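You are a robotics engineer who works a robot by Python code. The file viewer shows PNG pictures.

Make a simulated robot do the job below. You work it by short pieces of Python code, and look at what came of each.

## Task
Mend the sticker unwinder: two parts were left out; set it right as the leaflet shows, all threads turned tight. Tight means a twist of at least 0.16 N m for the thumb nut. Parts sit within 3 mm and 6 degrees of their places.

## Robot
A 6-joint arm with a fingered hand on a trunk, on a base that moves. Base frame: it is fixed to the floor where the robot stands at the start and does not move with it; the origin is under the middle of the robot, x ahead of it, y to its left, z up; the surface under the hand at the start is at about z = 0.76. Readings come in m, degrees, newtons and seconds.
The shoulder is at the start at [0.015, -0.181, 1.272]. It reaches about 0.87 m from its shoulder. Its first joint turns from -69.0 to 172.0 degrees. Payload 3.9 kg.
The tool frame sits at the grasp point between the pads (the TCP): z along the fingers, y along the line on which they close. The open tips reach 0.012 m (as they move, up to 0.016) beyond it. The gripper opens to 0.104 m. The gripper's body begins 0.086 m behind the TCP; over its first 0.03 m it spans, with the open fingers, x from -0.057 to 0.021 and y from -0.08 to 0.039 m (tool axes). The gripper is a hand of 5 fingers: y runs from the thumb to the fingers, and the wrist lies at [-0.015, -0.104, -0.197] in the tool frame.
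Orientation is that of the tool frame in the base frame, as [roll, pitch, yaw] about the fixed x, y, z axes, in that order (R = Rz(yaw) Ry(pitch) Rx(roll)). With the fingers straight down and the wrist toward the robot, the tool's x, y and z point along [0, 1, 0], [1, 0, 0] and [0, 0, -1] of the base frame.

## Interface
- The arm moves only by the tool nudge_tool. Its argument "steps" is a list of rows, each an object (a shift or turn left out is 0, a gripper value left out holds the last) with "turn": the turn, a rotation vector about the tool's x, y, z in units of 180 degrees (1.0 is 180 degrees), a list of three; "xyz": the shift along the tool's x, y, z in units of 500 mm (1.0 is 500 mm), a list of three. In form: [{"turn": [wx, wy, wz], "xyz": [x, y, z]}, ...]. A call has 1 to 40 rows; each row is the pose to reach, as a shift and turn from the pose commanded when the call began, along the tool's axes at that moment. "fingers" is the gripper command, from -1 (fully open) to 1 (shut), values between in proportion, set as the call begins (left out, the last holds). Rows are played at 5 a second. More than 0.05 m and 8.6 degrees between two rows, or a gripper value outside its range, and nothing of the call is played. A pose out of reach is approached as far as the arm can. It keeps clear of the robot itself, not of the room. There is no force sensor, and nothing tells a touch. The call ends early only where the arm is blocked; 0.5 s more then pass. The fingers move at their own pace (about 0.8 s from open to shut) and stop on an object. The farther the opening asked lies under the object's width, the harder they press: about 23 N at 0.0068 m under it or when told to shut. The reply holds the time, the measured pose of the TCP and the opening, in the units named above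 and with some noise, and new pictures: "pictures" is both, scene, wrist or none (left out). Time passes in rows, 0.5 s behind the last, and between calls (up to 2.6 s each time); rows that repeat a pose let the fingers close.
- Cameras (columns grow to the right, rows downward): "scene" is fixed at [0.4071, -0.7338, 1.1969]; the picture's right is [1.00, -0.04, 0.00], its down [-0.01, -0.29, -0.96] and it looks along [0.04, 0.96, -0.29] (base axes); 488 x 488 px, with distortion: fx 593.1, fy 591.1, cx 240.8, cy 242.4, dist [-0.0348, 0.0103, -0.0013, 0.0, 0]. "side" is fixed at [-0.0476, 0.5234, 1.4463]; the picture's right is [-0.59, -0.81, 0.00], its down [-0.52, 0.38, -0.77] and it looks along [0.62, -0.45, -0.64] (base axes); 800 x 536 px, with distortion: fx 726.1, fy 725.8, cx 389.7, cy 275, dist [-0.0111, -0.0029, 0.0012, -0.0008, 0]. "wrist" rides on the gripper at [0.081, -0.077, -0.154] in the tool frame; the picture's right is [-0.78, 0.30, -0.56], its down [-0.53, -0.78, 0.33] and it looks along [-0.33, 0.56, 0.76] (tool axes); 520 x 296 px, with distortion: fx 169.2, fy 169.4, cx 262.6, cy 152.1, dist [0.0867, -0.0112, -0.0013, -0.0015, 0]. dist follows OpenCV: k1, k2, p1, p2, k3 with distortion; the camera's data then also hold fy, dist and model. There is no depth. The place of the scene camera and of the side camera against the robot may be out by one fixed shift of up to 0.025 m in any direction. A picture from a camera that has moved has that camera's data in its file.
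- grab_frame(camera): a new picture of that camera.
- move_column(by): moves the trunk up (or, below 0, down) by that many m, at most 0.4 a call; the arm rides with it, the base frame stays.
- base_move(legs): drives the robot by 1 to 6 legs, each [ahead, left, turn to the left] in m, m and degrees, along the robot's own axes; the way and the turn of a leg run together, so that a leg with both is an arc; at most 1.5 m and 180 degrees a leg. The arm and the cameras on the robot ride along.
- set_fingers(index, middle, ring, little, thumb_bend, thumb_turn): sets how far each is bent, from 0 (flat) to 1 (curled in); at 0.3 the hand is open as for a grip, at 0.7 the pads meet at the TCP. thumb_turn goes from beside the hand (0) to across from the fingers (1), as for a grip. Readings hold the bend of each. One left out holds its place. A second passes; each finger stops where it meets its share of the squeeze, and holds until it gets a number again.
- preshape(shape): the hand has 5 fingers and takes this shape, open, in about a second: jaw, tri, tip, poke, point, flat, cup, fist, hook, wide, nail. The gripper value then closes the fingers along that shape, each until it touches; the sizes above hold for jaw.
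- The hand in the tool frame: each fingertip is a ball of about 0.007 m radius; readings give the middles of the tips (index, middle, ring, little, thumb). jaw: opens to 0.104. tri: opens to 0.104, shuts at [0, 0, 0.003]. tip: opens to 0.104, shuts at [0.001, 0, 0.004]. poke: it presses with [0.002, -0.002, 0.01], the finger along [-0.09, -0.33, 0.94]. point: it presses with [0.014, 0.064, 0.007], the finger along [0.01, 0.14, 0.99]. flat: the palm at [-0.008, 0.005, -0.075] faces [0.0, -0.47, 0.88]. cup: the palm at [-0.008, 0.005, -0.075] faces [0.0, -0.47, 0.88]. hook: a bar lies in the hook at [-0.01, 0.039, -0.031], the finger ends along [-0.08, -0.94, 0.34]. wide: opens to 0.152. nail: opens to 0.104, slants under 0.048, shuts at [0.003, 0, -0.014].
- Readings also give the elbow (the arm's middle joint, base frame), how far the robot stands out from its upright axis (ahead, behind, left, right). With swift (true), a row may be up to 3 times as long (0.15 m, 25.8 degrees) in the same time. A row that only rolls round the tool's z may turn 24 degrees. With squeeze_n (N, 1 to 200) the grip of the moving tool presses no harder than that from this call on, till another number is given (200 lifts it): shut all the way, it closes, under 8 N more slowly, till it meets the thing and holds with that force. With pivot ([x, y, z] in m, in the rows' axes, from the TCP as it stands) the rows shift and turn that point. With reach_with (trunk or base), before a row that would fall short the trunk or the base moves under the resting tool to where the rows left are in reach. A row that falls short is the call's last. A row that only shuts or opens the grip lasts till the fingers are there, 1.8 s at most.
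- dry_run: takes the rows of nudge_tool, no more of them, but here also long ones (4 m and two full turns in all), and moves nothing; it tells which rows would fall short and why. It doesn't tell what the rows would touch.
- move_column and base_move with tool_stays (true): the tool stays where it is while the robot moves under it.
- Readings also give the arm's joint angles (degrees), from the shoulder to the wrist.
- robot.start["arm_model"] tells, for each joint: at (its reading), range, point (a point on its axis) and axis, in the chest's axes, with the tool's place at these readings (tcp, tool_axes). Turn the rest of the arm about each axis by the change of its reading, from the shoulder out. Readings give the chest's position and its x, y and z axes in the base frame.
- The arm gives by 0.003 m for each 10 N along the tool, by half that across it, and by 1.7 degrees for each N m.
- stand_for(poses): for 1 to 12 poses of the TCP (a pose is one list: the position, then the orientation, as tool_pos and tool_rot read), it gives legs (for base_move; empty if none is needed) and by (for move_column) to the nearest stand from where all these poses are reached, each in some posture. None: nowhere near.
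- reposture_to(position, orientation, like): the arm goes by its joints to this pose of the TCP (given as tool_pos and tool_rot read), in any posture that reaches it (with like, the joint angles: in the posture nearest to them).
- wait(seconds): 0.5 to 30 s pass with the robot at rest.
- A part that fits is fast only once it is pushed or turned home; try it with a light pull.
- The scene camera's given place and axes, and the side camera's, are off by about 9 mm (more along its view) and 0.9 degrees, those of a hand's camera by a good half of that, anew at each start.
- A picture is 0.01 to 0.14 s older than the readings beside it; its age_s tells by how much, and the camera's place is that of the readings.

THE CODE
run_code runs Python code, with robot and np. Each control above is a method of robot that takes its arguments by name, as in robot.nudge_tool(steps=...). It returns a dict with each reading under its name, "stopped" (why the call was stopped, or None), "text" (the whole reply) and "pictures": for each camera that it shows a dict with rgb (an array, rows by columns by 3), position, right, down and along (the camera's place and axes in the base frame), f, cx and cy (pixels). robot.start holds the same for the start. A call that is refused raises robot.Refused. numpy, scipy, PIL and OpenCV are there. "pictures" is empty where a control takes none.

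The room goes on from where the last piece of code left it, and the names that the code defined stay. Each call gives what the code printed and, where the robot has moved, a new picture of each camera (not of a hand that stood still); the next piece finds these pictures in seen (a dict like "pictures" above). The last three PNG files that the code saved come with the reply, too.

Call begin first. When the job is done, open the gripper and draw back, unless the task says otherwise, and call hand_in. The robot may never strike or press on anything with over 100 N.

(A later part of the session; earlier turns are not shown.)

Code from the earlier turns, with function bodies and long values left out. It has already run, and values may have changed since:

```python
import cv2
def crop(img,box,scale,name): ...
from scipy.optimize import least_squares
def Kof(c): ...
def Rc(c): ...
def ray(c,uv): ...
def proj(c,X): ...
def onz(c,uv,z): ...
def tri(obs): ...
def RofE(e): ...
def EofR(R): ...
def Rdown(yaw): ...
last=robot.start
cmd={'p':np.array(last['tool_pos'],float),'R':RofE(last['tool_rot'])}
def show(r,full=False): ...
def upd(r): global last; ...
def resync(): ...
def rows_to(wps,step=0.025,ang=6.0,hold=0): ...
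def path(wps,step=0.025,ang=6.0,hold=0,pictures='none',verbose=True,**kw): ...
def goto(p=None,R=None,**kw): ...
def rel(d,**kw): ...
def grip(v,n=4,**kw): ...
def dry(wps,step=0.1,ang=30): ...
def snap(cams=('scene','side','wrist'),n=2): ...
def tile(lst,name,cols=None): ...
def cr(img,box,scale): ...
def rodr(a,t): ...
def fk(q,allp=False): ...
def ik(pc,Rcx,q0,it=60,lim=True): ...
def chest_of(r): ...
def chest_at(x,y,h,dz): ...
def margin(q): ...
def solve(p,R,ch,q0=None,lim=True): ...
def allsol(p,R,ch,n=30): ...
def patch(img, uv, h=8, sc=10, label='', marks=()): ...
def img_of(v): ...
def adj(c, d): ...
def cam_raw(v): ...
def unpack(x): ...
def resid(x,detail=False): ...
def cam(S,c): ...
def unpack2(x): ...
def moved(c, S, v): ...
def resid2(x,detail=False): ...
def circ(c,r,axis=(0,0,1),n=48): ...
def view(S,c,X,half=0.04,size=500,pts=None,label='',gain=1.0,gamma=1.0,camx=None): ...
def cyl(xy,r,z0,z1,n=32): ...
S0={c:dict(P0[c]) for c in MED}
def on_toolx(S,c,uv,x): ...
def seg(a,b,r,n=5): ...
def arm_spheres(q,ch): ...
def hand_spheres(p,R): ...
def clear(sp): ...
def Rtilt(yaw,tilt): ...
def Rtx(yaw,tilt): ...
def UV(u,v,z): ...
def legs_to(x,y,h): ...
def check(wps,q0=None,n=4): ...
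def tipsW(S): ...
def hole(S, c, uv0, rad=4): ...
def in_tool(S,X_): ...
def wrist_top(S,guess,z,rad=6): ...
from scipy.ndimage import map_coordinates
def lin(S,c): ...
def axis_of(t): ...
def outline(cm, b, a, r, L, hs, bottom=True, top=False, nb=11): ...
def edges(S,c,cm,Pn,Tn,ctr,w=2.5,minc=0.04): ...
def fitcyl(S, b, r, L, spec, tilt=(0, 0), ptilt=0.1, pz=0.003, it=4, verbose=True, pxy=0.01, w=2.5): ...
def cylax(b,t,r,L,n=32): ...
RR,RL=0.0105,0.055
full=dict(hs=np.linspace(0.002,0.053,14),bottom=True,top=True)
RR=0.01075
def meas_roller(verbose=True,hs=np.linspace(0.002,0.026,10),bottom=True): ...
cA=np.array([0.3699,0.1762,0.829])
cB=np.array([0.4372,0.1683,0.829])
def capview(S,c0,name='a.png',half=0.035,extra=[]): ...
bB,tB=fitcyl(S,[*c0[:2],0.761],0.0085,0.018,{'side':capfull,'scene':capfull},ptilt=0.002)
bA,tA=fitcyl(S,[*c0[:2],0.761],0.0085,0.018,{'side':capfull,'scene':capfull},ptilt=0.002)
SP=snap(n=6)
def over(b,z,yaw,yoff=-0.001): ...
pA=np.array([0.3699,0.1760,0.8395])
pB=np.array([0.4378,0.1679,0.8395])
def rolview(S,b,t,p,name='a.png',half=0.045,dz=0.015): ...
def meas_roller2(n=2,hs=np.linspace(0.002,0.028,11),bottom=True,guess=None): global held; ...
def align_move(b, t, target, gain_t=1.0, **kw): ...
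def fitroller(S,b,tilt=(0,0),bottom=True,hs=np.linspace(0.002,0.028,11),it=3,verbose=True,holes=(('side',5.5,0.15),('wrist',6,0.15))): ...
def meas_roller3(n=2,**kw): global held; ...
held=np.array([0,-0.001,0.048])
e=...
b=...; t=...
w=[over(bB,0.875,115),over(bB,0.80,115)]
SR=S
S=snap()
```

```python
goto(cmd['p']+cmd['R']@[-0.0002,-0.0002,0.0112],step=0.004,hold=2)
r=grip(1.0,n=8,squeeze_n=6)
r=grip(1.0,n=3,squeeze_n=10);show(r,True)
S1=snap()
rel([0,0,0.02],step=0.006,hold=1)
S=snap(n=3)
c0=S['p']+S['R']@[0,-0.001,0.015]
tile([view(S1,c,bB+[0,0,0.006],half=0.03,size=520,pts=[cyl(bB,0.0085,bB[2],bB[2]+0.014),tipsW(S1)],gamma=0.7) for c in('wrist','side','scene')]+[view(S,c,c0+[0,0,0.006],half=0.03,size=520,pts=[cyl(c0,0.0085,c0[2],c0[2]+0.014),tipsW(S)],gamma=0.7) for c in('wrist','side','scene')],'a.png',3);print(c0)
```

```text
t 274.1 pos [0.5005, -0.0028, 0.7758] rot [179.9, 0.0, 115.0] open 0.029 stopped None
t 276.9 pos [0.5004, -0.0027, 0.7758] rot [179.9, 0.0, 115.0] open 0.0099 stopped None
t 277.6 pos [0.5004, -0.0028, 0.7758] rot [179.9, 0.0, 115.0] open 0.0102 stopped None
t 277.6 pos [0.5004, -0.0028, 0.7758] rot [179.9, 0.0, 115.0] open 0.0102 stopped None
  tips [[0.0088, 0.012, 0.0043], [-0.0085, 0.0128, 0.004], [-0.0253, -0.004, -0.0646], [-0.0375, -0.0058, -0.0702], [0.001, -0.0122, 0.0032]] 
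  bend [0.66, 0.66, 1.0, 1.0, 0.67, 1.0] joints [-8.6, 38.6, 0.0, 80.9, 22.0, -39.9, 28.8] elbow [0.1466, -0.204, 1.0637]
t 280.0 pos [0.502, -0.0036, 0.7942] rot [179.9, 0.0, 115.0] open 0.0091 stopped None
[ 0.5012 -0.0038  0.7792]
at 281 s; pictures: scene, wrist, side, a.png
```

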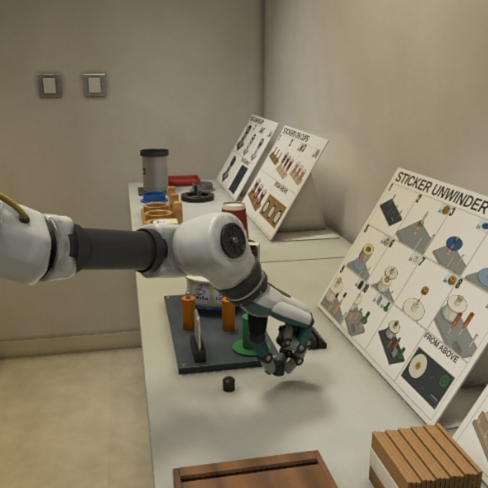

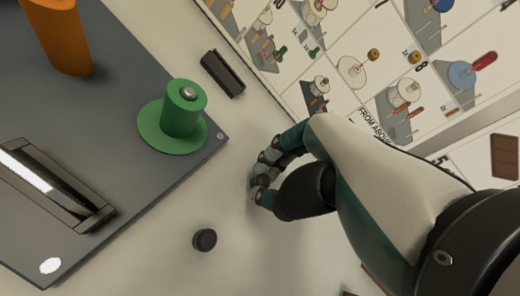

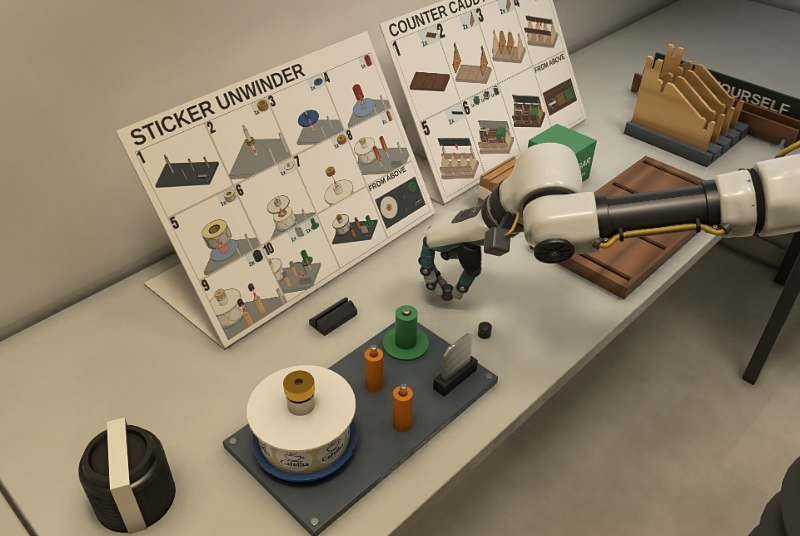

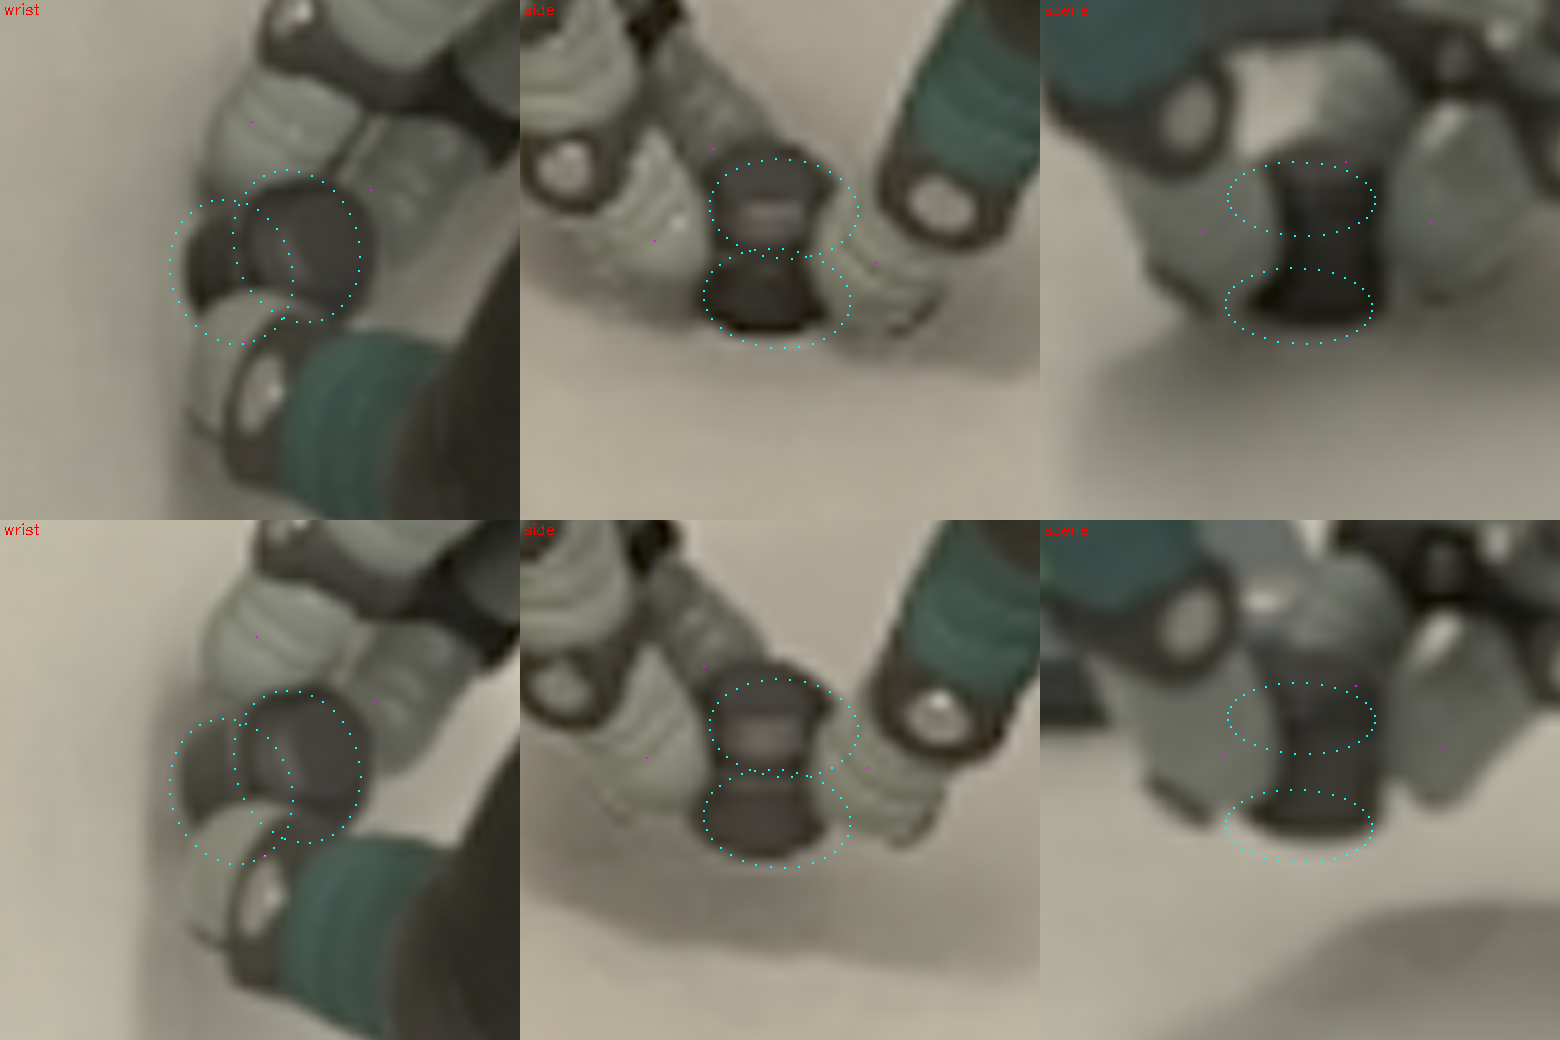

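```python
CP=dict(r=0.0085,H=0.0172,f=0.003)
def cap_pts(b,t,CP,dr=0):
    a=axis_of(t);r,H,f=CP['r']+dr,CP['H'],CP['f']
    prof=[(r,0)]+[(r-f+f*np.cos(q),H-f+f*np.sin(q)) for q in np.linspace(0,np.pi/2,4)]
    return np.vstack([circ(b+a*h,rr,a,60) for rr,h in prof]),len(prof)
def finger_balls(S):
    B=[]
    for j,d in((0,(0,0.013,-0.011)),(1,(0,0.013,-0.011)),(4,(0,-0.011,-0.022))):
        t=S['tips'][j]
        for s in np.linspace(0,1,4):B.append(np.r_[S['p']+S['R']@(t+np.array(d)*s),0.0078 if j<4 else 0.0088])
    return np.array(B)
def hidden(cm,Pn,B,m=0.0012):
    o=cm['position'];d=Pn-o;L=np.linalg.norm(d,axis=1);d/=L[:,None]
    v=B[None,:,:3]-o;s=(v*d[:,None]).sum(-1);dist=np.linalg.norm(v-s[...,None]*d[:,None],axis=-1)
    return ((dist<B[:,3]+m)&(s<L[:,None]+0.004)).any(1)
def edge_uv(S,c,uv,n,w,minc=0.03):
    t=np.c_[n[:,1],-n[:,0]];ss=np.linspace(-w,w,21);img=lin(S,c).mean(-1) ;pr=0
    for off in(-0.4,0,0.4):
        xy=uv[:,None,:]+ss[None,:,None]*n[:,None,:]+off*t[:,None,:]
        pr=pr+map_coordinates(img,[xy[...,1],xy[...,0]],order=1,mode='nearest')/3
    ci=pr[:,:4].mean(1);co=pr[:,-4:].mean(1);dc=co-ci
    al=(co[:,None]-pr)/(dc[:,None]+1e-9);bad=(al.max(1)>1.4)|(al.min(1)<-0.4)|(dc<minc)
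    off=-w+np.trapezoid(np.clip(al,0,1),ss,axis=1)
    return uv+off[:,None]*n,np.where(bad,0,np.clip(dc/0.12,0,1))
DRC={'side':0.0002,'scene':-0.00015,'wrist':0.0}
def fitcap(S,b,tilt=(0,0),cams=('side','scene','wrist'),occl=True,ptilt=0.05,it=4,verbose=True,shape=False,pw=0.001,pb=0.01):
    base={c:cam(S,c) for c in cams};x=np.r_[b,tilt,np.zeros(3),np.zeros(3)].astype(float);x0=x.copy()
    B=finger_balls(S) if occl else None
    def cms(x):
        o=dict(base)
        if 'wrist' in o:o['wrist']=dict(base['wrist'],position=base['wrist']['position']+x[5:8])
        return o
    def cp(x):return dict(r=CP['r']+x[8],H=CP['H']+x[9],f=CP['f']+x[10])
    for k in range(it):
        C=cms(x);M={}
        for c in cams:
            Pw,_=cap_pts(x[:3],x[3:5],cp(x),DRC[c]);uv=proj(C[c],Pw)
            hi=cv2.convexHull(uv.astype(np.float32),returnPoints=False)[:,0];ctr=uv.mean(0);I=[];N=[]
            hu=uv[hi];seglen=np.linalg.norm(np.roll(hu,-1,0)-hu,axis=1);cum=np.r_[0,np.cumsum(seglen)]
            ss=np.arange(0,cum[-1],1.0);j=np.clip(np.searchsorted(cum,ss,side='right')-1,0,len(hi)-1);al=(ss-cum[j])/np.maximum(seglen[j],1e-9)
            i0,i1=hi[j],hi[(j+1)%len(hi)];t=uv[i1]-uv[i0];t/=np.linalg.norm(t,axis=1)[:,None]+1e-12;n=np.c_[-t[:,1],t[:,0]]
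            pu=uv[i0]*(1-al[:,None])+uv[i1]*al[:,None];n*=np.sign(((pu-ctr)*n).sum(1))[:,None]
            e,wt=edge_uv(S,c,pu,n,2.6 if k==0 else 2.0)
            if occl:
                Bc=B.copy()
                if c!='wrist':Bc[:,:3]+=x[5:8]
                else: Bc[:,:3]+=x[5:8]
                wt=wt*~hidden(C[c],Pw[i0]*(1-al[:,None])+Pw[i1]*al[:,None],Bc)
            M[c]=(i0,i1,al,e,n,wt)
        def f(x,parts=False):
            C=cms(x);o={}
            for c in cams:
                i0,i1,al,e,n,wt=M[c];Pw,_=cap_pts(x[:3],x[3:5],cp(x),DRC[c])
                o[c]=((proj(C[c],Pw[i0]*(1-al[:,None])+Pw[i1]*al[:,None])-e)*n).sum(1)*wt/0.3
            if parts:return o
            return np.r_[np.concatenate(list(o.values())),(x[:3]-x0[:3])/pb,(x[3:5]-x0[3:5])/ptilt,x[5:8]/pw,x[8:]/(0.002 if shape else 1e-5)]
        s_=least_squares(f,x,loss='soft_l1',x_scale=np.r_[[1e-3]*3,[1e-2]*2,[1e-3]*6]);x=s_.x
    o=f(x,True);sd=np.sqrt(np.diag(np.linalg.inv(s_.jac.T@s_.jac)))
    if verbose:print('cap',x[:3],'tilt',np.degrees(x[3:5]).round(1),'sd',(sd[:3]*1e3).round(2),np.degrees(sd[3:5]).round(1),'wshift',(x[5:8]*1e3).round(1),(x[8:]*1e3).round(2) if shape else '',{c:(int((M[c][5]>0).sum()),round(float(np.sqrt((o[c]**2).sum()/max(1,(M[c][5]>0).sum()))*0.3),2)) for c in cams})
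    S['capfit']=(x,M,cms(x))
    return x[:3],x[3:5]
def capfitview(S,name='a.png',half=0.025,extra=[]):
    x,M,C=S['capfit'];ims=[]
    for c in C:
        i0,i1,al,e,n,wt=M[c];Pw,_=cap_pts(x[:3],x[3:5],CP);Q=Pw[i0]*(1-al[:,None])+Pw[i1]*al[:,None]
        ims.append(view(S,c,x[:3]+[0,0,0.003],half=half,size=520,pts=[Q[wt>0] if (wt>0).any() else Q[:1],Q[wt==0] if (wt==0).any() else Q[:1]]+extra,gamma=0.65,camx=C[c]))
    tile(ims,name,len(ims))
fitcap(S,bA,occl=False,ptilt=0.001,shape=True)
fitcap(SR,bA,occl=False,ptilt=0.001,shape=True)
fitcap(SP,bB,occl=False,ptilt=0.001,shape=True)
```

```text
cap [ 0.4315 -0.0088  0.7606] tilt [ 0. -0.] sd [0.07 0.09 0.13] [0.1 0.1] wshift [ 1.   0.6 -3.8] [ 0.07 -0.48 -0.55] {'side': (52, 0.11), 'scene': (48, 0.11), 'wrist': (78, 0.1)}
cap [ 0.4315 -0.0088  0.7606] tilt [ 0. -0.] sd [0.07 0.09 0.13] [0.1 0.1] wshift [ 0.2  0.  -3.8] [ 0.08 -0.4  -0.36] {'side': (52, 0.11), 'scene': (48, 0.11), 'wrist': (77, 0.1)}
cap [ 0.5007 -0.003   0.7606] tilt [-0. -0.] sd [0.07 0.09 0.13] [0.1 0.1] wshift [ 0.2 -0.4 -2.9] [ 0.18 -0.31 -0.  ] {'side': (50, 0.12), 'scene': (48, 0.11), 'wrist': (65, 0.1)}
at 281 s; pictures: none, as the robot has not moved
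```

```python
CP=dict(r=0.0086,H=0.0168,f=0.0027);DRC['wrist']=0.00025
fitcap(S,bA,occl=False,ptilt=0.001)
tA_,_=fitcap(S0,cA,cams=('side','scene'),occl=False,ptilt=0.001);tB_,_=fitcap(S0,cB,cams=('side','scene'),occl=False,ptilt=0.001)
b,t=fitcap(S,c0+[0.0015,0.001,0.0005]);heldc=in_tool(S,b);print(heldc)
capfitview(S,'a.png')
R=Rdown(120);qB=np.array([0.4373,0.1682,0.8395]);qA=np.array([0.3699,0.1762,0.8395])
w=[(np.r_[cmd['p'][:2],0.875],cmd['R']),(qB+[0,0,0.02]-R@heldc,R),(qB+[0,0,0.010]-R@heldc,R)];check(w)
path(w,step=0.015,hold=2)
S=snap(n=3);b,t=fitcap(S,S['p']+S['R']@heldc);print('off',(b-qB)*1e3,in_tool(S,b))
capfitview(S,'b.png',extra=[cyl(qB,0.004,0.827,0.8395,16)])
```

```text
cap [ 0.4315 -0.0088  0.7606] tilt [-0. -0.] sd [0.07 0.09 0.09] [0.1 0.1] wshift [0.2 1.7 0.2]  {'side': (52, 0.11), 'scene': (48, 0.11), 'wrist': (78, 0.11)}
cap [0.3695 0.1764 0.8289] tilt [-0. -0.] sd [0.1  0.09 0.13] [0.1 0.1] wshift [-0.  0. -0.]  {'side': (63, 0.23), 'scene': (40, 0.34)}
cap [0.4373 0.1683 0.8292] tilt [-0. -0.] sd [0.1  0.1  0.12] [0.1 0.1] wshift [ 0.  0. -0.]  {'side': (59, 0.35), 'scene': (38, 0.21)}
cap [ 0.5027 -0.0022  0.7807] tilt [1.  1.4] sd [0.24 0.25 0.13] [1.6 1.2] wshift [0.4 2.  1.1]  {'side': (25, 0.24), 'scene': (23, 0.21), 'wrist': (31, 0.18)}
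[0.0008 0.0011 0.0135]
[ 0.502 -0.003  0.875] True 46 [-19  56   0  98  28 -46  45] {'leaf': 0.127, 'wall': 0.33, 'lids': 0.352, 'unw': 0.191, 'table': 0.043}
[0.437 0.167 0.873] True 43 [  5  20   0  99   6 -69  24] {'leaf': 0.164, 'wall': 0.34, 'lids': 0.192, 'unw': 0.04, 'table': 0.1}
[0.437 0.167 0.863] True 42 [  5  19   0  97   5 -67  23] {'leaf': 0.18, 'wall': 0.371, 'lids': 0.189, 'unw': 0.036, 'table': 0.09}
every row is in reach
t 286.1 pos [0.4376, 0.1691, 0.862] rot [179.7, -0.1, 120.0] open 0.0084 stopped None
cap [0.4388 0.1681 0.8473] tilt [0.6 2. ] sd [0.25 0.2  0.14] [1.7 1. ] wshift [-0.4  0.9  0. ]  {'side': (24, 0.29), 'scene': (20, 0.23), 'wrist': (25, 0.17)}
off [ 1.546  -0.1256  7.7655] [-0.0014  0.0004  0.0148]
at 288 s; pictures: scene, wrist, side, a.png, b.png
```

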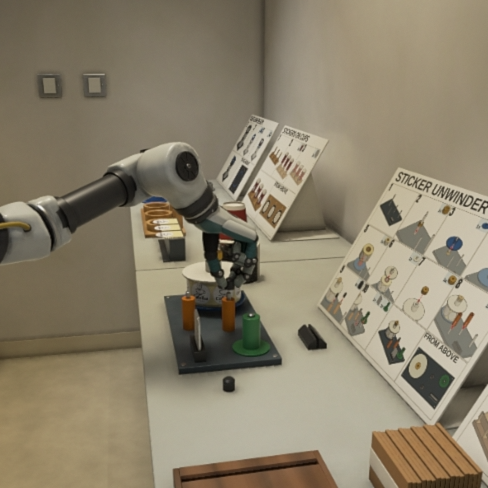

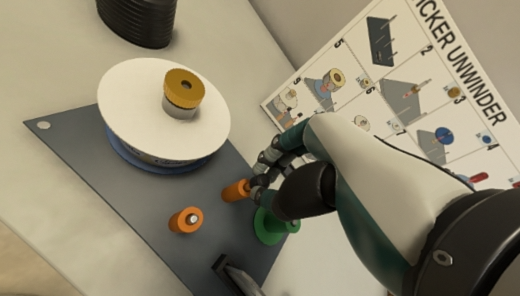

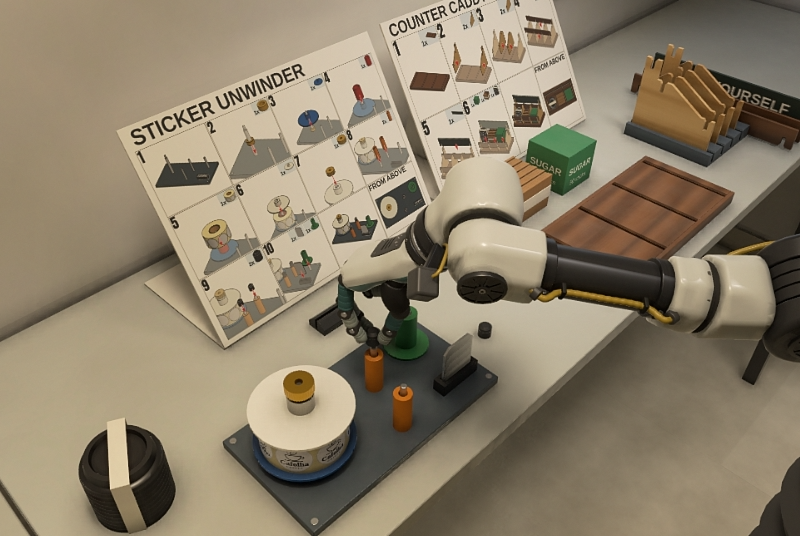

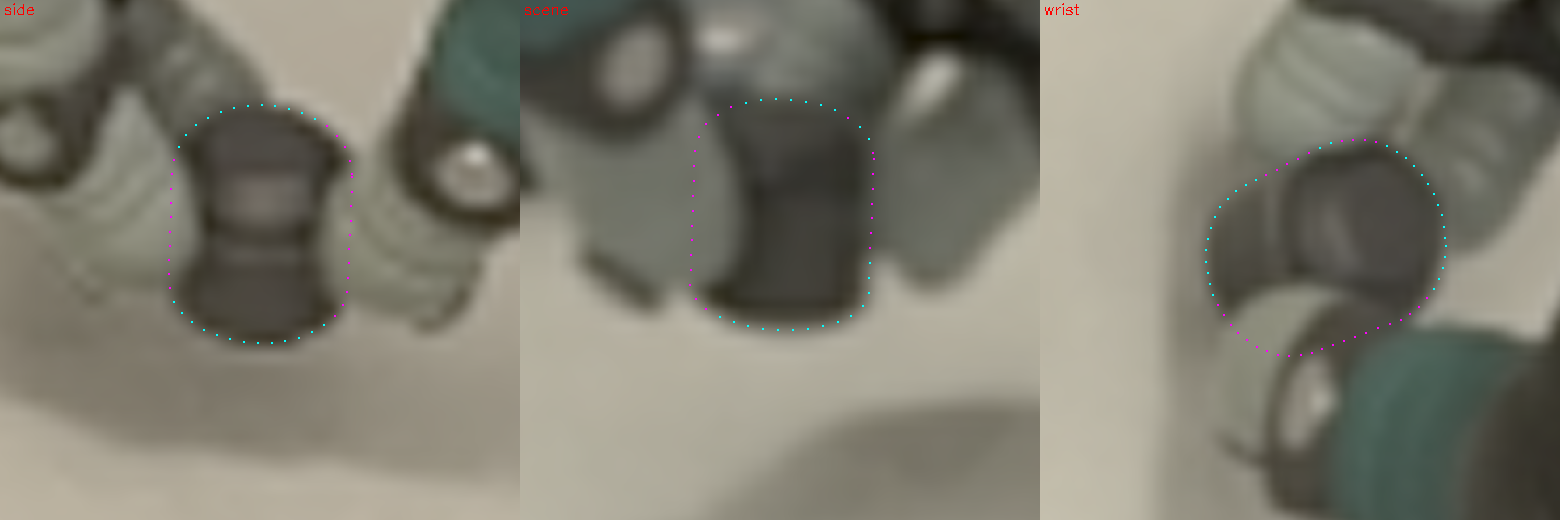

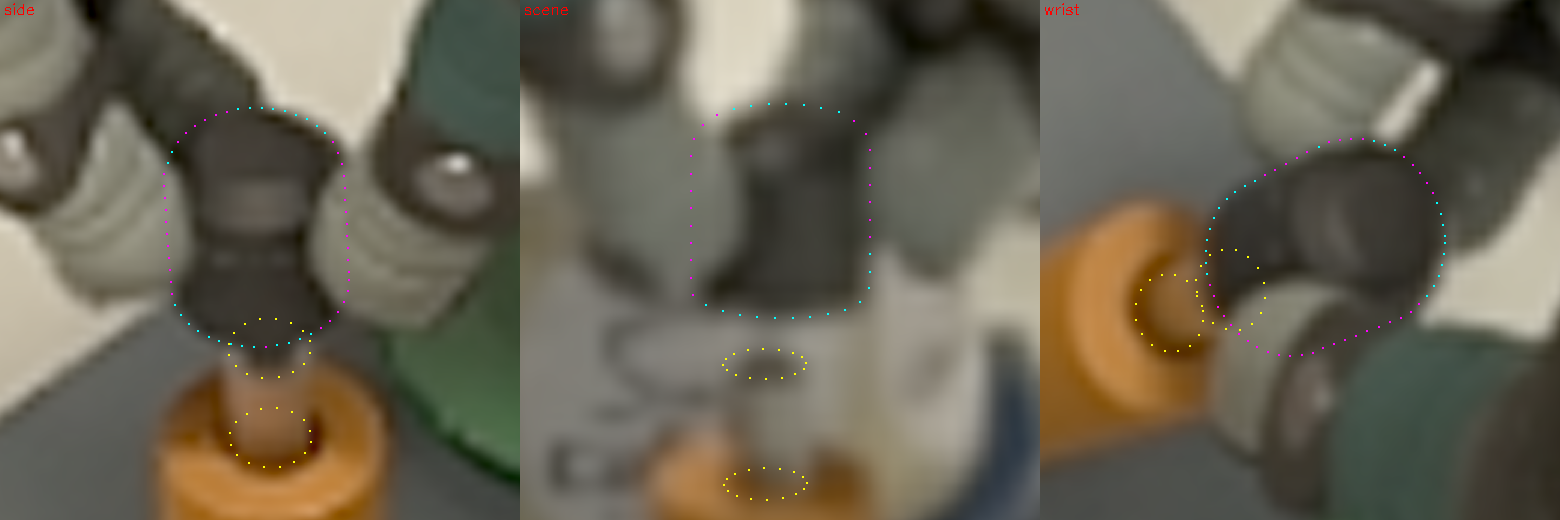

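```python
qB=np.array([0.4375,0.1684,0.8395])
def meas_cap(q,n=2):
    global heldc
    S=snap(n=n);b,t=fitcap(S,S['p']+S['R']@heldc);heldc=in_tool(S,b);print('   off',((b-q)*1e3).round(2),'in tool',(heldc*1e3).round(1),'lag',((S['p']-cmd['p'])*1e3).round(1),'open',last['opening']);return S,b,t
heldc=in_tool(S,b)
align_move(b,t,qB+[0,0,0.003],gain_t=0.6,step=0.002,hold=3)
for k in range(3):
    S,b,t=meas_cap(qB);e=b-qB
    if np.linalg.norm(e[:2])<0.0006:break
    rel([-e[0]*0.8,-e[1]*0.8,0],hold=3)
capfitview(S,'b.png',extra=[cyl(qB,0.004,0.827,0.8395,16)])
```

```text
t 288.8 pos [0.437, 0.1674, 0.8573] rot [179.2, -1.0, 120.0] open 0.0086 stopped None
cap [0.4379 0.1679 0.8421] tilt [1.7 1.2] sd [0.3  0.26 0.15] [2.1 1.3] wshift [1.  1.  0.3]  {'side': (19, 0.23), 'scene': (20, 0.2), 'wrist': (26, 0.19)}
   off [ 0.43 -0.54  2.65] in tool [-0.2  0.9 15.2] lag [ 1.6  0.3 -0.9] open 0.0086
t 290.9 pos [0.436, 0.1675, 0.8575] rot [179.2, -1.0, 120.0] open 0.0086 stopped None
cap [0.4366 0.1684 0.8419] tilt [ 3.8 -0.6] sd [0.35 0.27 0.14] [2.4 1.2] wshift [ 0.8  1.1 -0.4]  {'side': (18, 0.26), 'scene': (21, 0.2), 'wrist': (22, 0.31)}
   off [-0.9   0.01  2.44] in tool [ 0.3  0.7 15.6] lag [ 1.1 -0.  -0.8] open 0.0099
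t 292.7 pos [0.4368, 0.1665, 0.8574] rot [179.2, -1.0, 120.0] open 0.0101 stopped None
cap [0.4373 0.1676 0.8424] tilt [ 3.9 -0.4] sd [0.34 0.24 0.15] [2.6 1.3] wshift [ 0.3  0.2 -0.2]  {'side': (21, 0.25), 'scene': (20, 0.33), 'wrist': (18, 0.18)}
   off [-0.23 -0.81  2.9 ] in tool [ 0.4  0.8 14.9] lag [ 1.  -0.9 -1. ] open 0.0096
t 294.6 pos [0.4361, 0.1671, 0.8588] rot [179.2, -1.0, 120.0] open 0.0096 stopped None
at 295 s; pictures: scene, wrist, side, b.png
```

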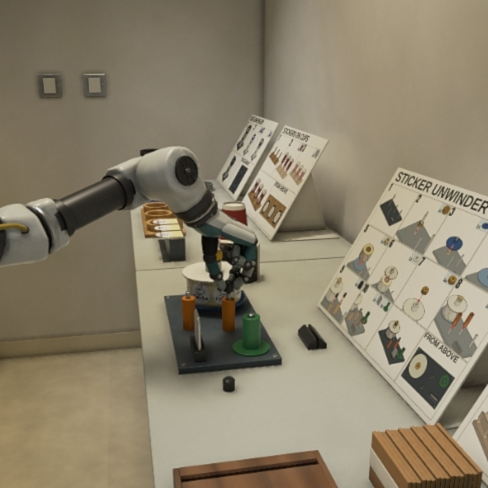

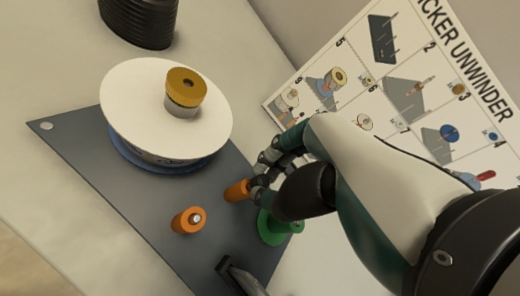

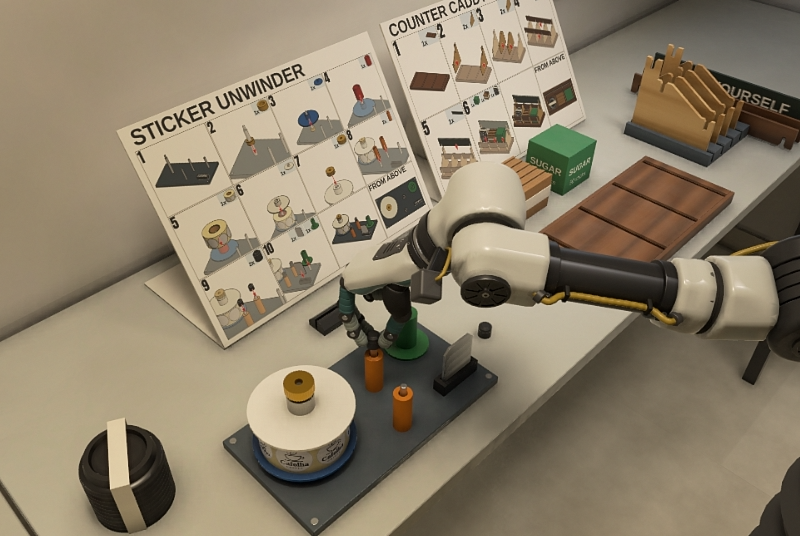

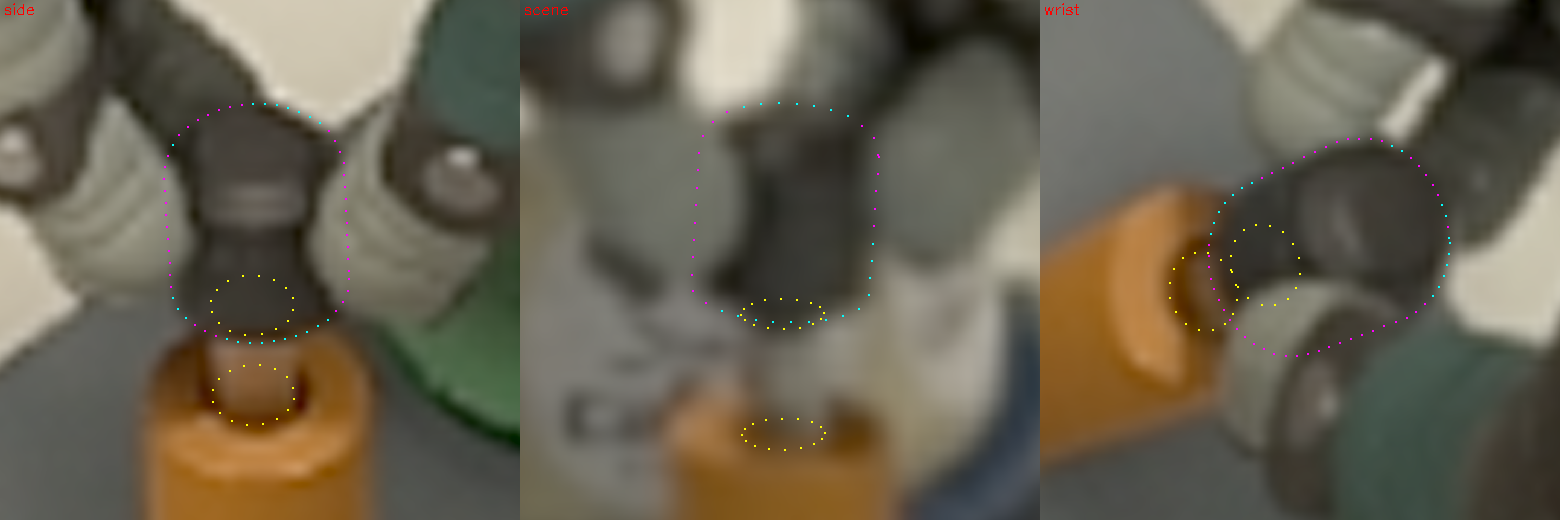

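```python
S,b,t=meas_cap(qB);e=b-qB
rel([-e[0]*0.5,-e[1]*0.5,-e[2]-0.004],step=0.001,hold=2)
S,b,t=meas_cap(qB)
capfitview(S,'b.png',extra=[cyl(qB,0.004,0.827,0.8395,16)])
```

```text
cap [0.4374 0.1683 0.8429] tilt [ 2.2 -0.5] sd [0.3  0.25 0.16] [2.3 1.4] wshift [1.1 0.1 0.6]  {'side': (20, 0.26), 'scene': (21, 0.41), 'wrist': (24, 0.19)}
   off [-0.13 -0.07  3.44] in tool [ 0.2  1.5 15.9] lag [ 0.2 -1.   0.5] open 0.0096
t 297.7 pos [0.4366, 0.1684, 0.8496] rot [179.2, -1.0, 120.0] open 0.0096 stopped None
cap [0.4375 0.1693 0.8355] tilt [ 1.4 -2. ] sd [0.33 0.29 0.19] [2.1 1.4] wshift [0.3 1.8 0. ]  {'side': (10, 0.34), 'scene': (15, 0.21), 'wrist': (28, 0.24)}
   off [-0.04  0.93 -3.96] in tool [ 0.1  1.  14.2] lag [ 0.6  0.3 -1.1] open 0.0096
at 299 s; pictures: scene, wrist, side, b.png
```

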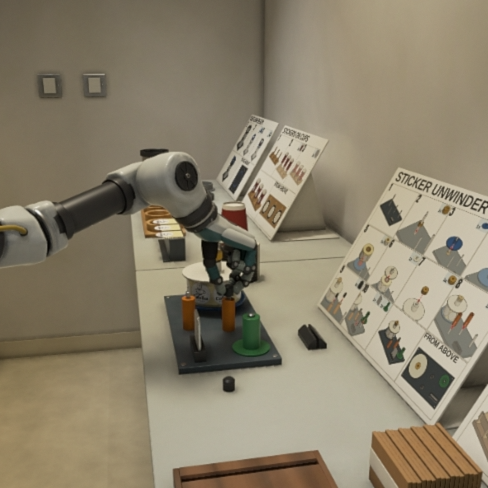

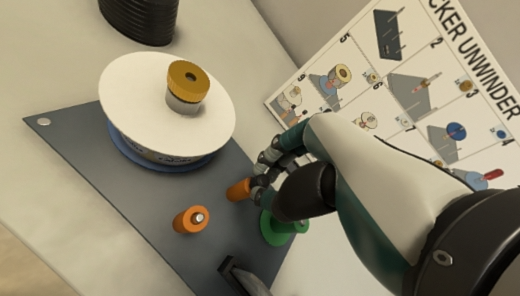

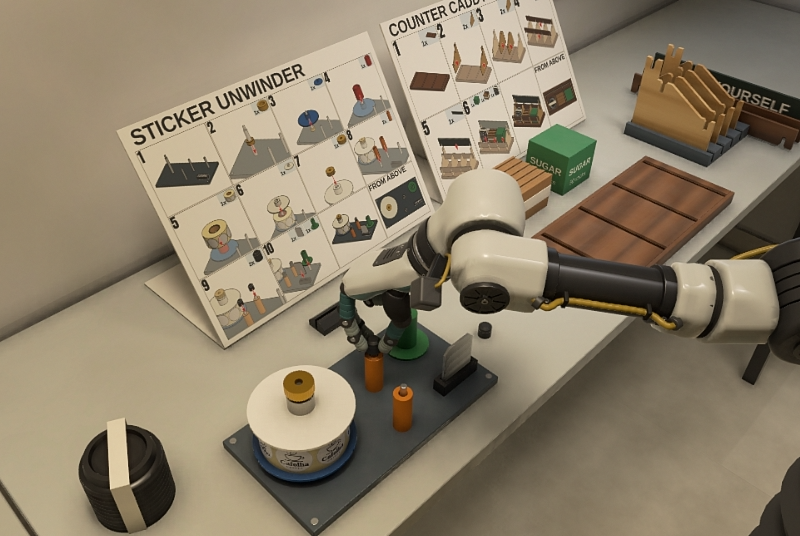

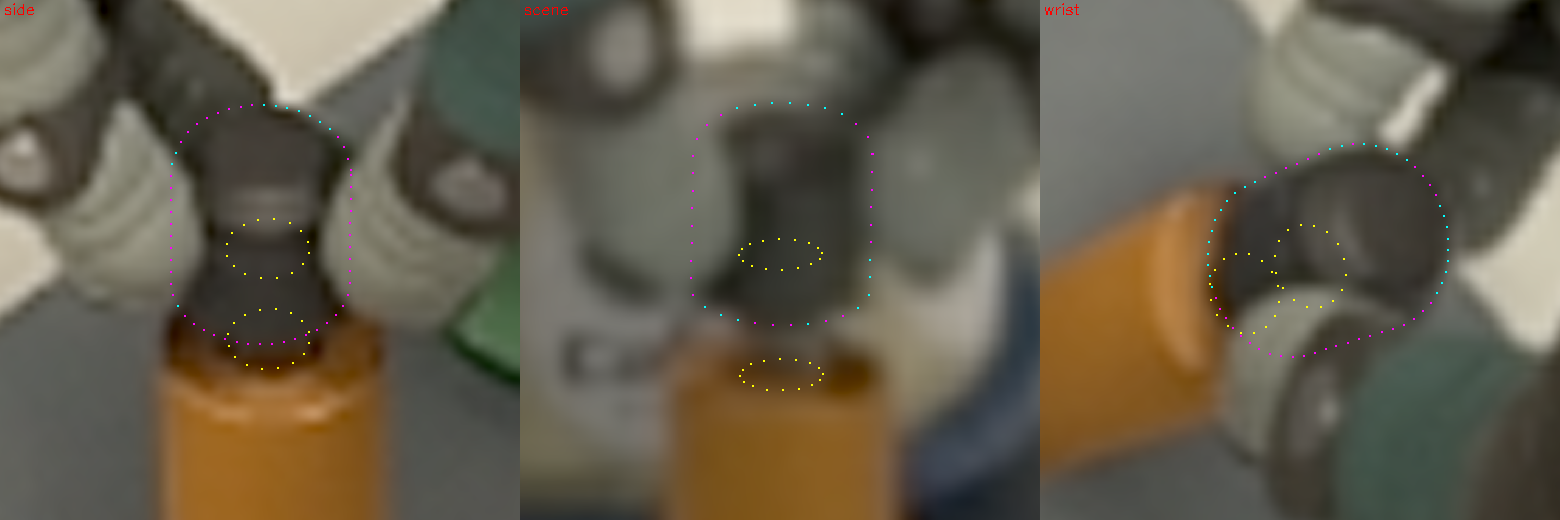

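```python
r=grip(1.0,n=3,squeeze_n=18)
for i in range(4):
    r=rel([0,0,-0.0027],step=0.001,hold=1,verbose=False);print((np.array(r['tool_pos'])-cmd['p'])*1000,r['tool_pos'],r['opening'])
    S,b,t=meas_cap(qB,n=1)
capfitview(S,'b.png',extra=[cyl(cB,0.0086,0.829,0.843,16)])
```

```text
t 299.8 pos [0.4366, 0.1684, 0.8498] rot [179.2, -1.0, 120.0] open 0.0096 stopped None
[-0.6705  0.2079  0.1786] [0.4353, 0.1683, 0.8483] 0.0092
cap [0.437  0.1695 0.8327] tilt [-6.9 -1.6] sd [0.36 0.32 0.21] [2.8 1.9] wshift [-1.1  0.1 -0.1]  {'side': (19, 0.39), 'scene': (13, 0.19), 'wrist': (22, 0.19)}
   off [-0.47  1.08 -6.83] in tool [-0.2  1.8 15.8] lag [-0.7  0.3  0.3] open 0.0085
[ 0.9295  1.1079 -0.3214] [0.4369, 0.1692, 0.8451] 0.0085
cap [0.4388 0.1693 0.8282] tilt [ 0.2 -5.4] sd [0.32 0.49 0.23] [2.2 2.7] wshift [-1.9 -0.8  0.6]  {'side': (20, 0.31), 'scene': (20, 0.51), 'wrist': (16, 0.21)}
   off [  1.27   0.91 -11.32] in tool [-1.1  1.4 16.9] lag [ 1.   1.1 -0.3] open 0.0084
[-0.0705 -0.4921  1.9786] [0.4359, 0.1676, 0.8447] 0.0082
cap [0.4384 0.171  0.828 ] tilt [  0.8 -11.8] sd [0.34 0.7  0.23] [2.5 4.2] wshift [-0.   1.7  0.7]  {'side': (16, 0.35), 'scene': (19, 0.28), 'wrist': (14, 0.3)}
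   off [  0.89   2.59 -11.51] in tool [ 1.4  3.6 16.7] lag [-0.1 -0.5  1.9] open 0.0083
[0.1295 0.7079 1.9786] [0.4361, 0.1688, 0.842] 0.0084
cap [0.4392 0.1702 0.8277] tilt [-1.3 -7.1] sd [0.31 0.54 0.21] [2.2 2.9] wshift [-1.1  0.5  1.3]  {'side': (20, 0.4), 'scene': (19, 0.39), 'wrist': (18, 0.24)}
   off [  1.73   1.76 -11.81] in tool [-0.5  3.2 14.4] lag [0.1 0.6 2. ] open 0.0084
at 306 s; pictures: scene, wrist, side, b.png
```

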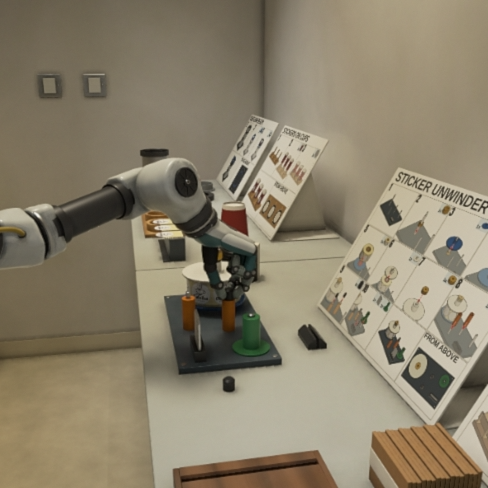

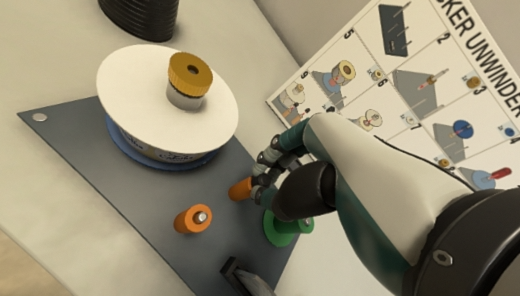

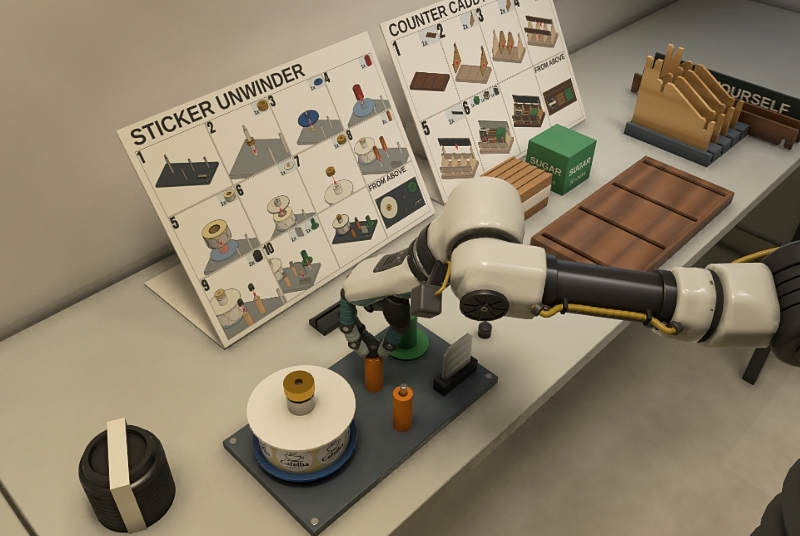

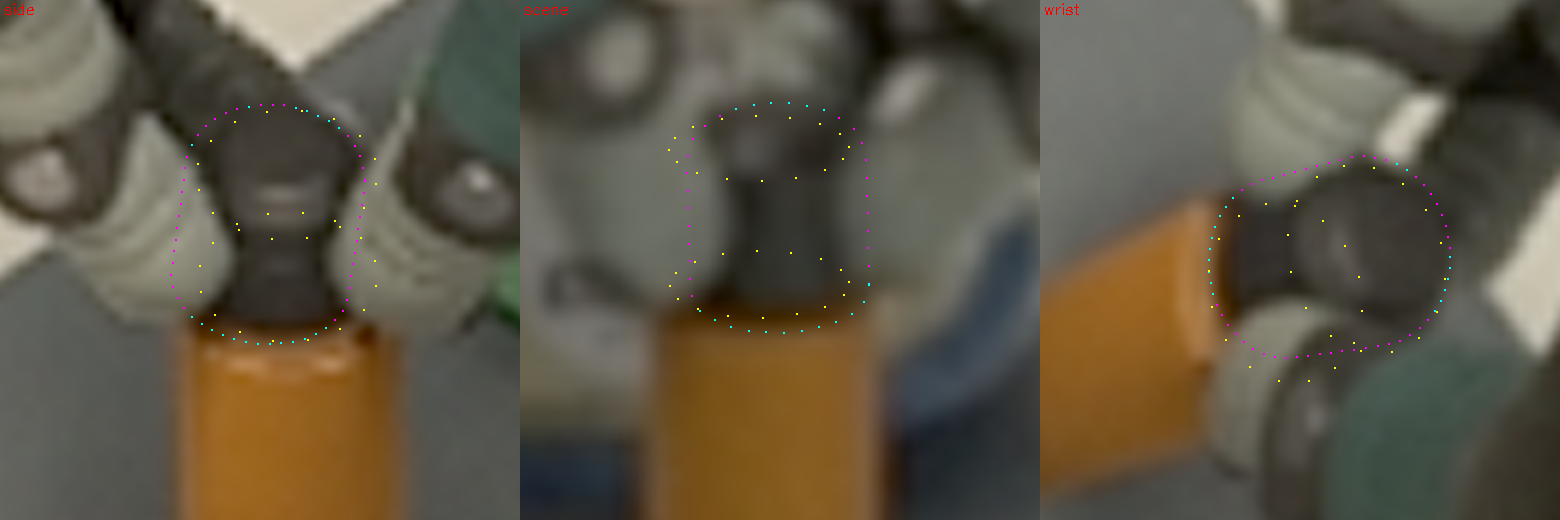

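```python
rel([0,0,0.002],hold=1)
grip(0.7,n=4);grip(0.38,n=4)
rel([0,0,0.035],step=0.008,hold=0)
w=[over(bA,0.872,115),over(bA,0.80,115)];check(w)
path(w,step=0.02,hold=2)
S=snap(n=4)
def cmpview(S,p,name):
    tile([view(Sx,c,p+[0,0,0.006],half=0.02,size=400,pts=[cyl(p,0.0086,0.829,0.843,16)],gamma=0.65) for c in('side','scene') for Sx in(S0,S)],name,4)
cmpview(S,cB,'b.png')
fitcap(S,cB,cams=('side','scene'),occl=False,ptilt=0.001)
goto(*over(bA,0.787,115),step=0.005,hold=2)
S=snap();capview(S,bA);print(in_tool(S,bA),S['p']-cmd['p'],S['tips'][[0,1,4]]);fitcap(S,bA,ptilt=0.001)
```

```text
t 306.5 pos [0.436, 0.1684, 0.8421] rot [179.1, -0.8, 120.0] open 0.008 stopped None
t 308.0 pos [0.4359, 0.168, 0.8409] rot [179.1, -1.0, 119.9] open 0.0148 stopped None
t 309.4 pos [0.4358, 0.168, 0.8409] rot [179.1, -1.0, 119.9] open 0.031 stopped None
t 310.9 pos [0.4347, 0.1692, 0.8773] rot [179.1, -1.0, 119.9] open 0.031 stopped None
[ 0.433 -0.009  0.872] True 29 [-37  64   0 110  14 -42  69] {'leaf': 0.195, 'wall': 0.379, 'lids': 0.236, 'unw': 0.079, 'table': 0.099}
[ 0.433 -0.009  0.8  ] True 34 [-24  42   0  98  13 -42  46] {'leaf': 0.186, 'wall': 0.399, 'lids': 0.361, 'unw': 0.196, 'table': 0.027}
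every row is in reach
t 313.9 pos [0.4308, -0.0074, 0.7986] rot [179.8, 0.1, 114.9] open 0.031 stopped None
cap [0.4369 0.1682 0.8293] tilt [ 0. -0.] sd [0.22 0.16 0.25] [0.1 0.1] wshift [ 0. -0. -0.]  {'side': (57, 0.37), 'scene': (17, 0.51)}
t 317.1 pos [0.4324, -0.0085, 0.7867] rot [179.8, 0.1, 114.9] open 0.031 stopped None
[-0.0003 -0.0011  0.0265] [-0.0001  0.0003 -0.0001] [[ 0.0092  0.0237  0.0035]
 [-0.0081  0.0231  0.0043]
 [-0.001  -0.0234  0.0039]]
cap [ 0.4315 -0.0088  0.7606] tilt [-0.  0.] sd [0.07 0.09 0.09] [0.1 0.1] wshift [-1.6  1.   1.9]  {'side': (52, 0.11), 'scene': (48, 0.13), 'wrist': (51, 0.14)}
at 318 s; pictures: scene, wrist, side, b.png, a.png
```

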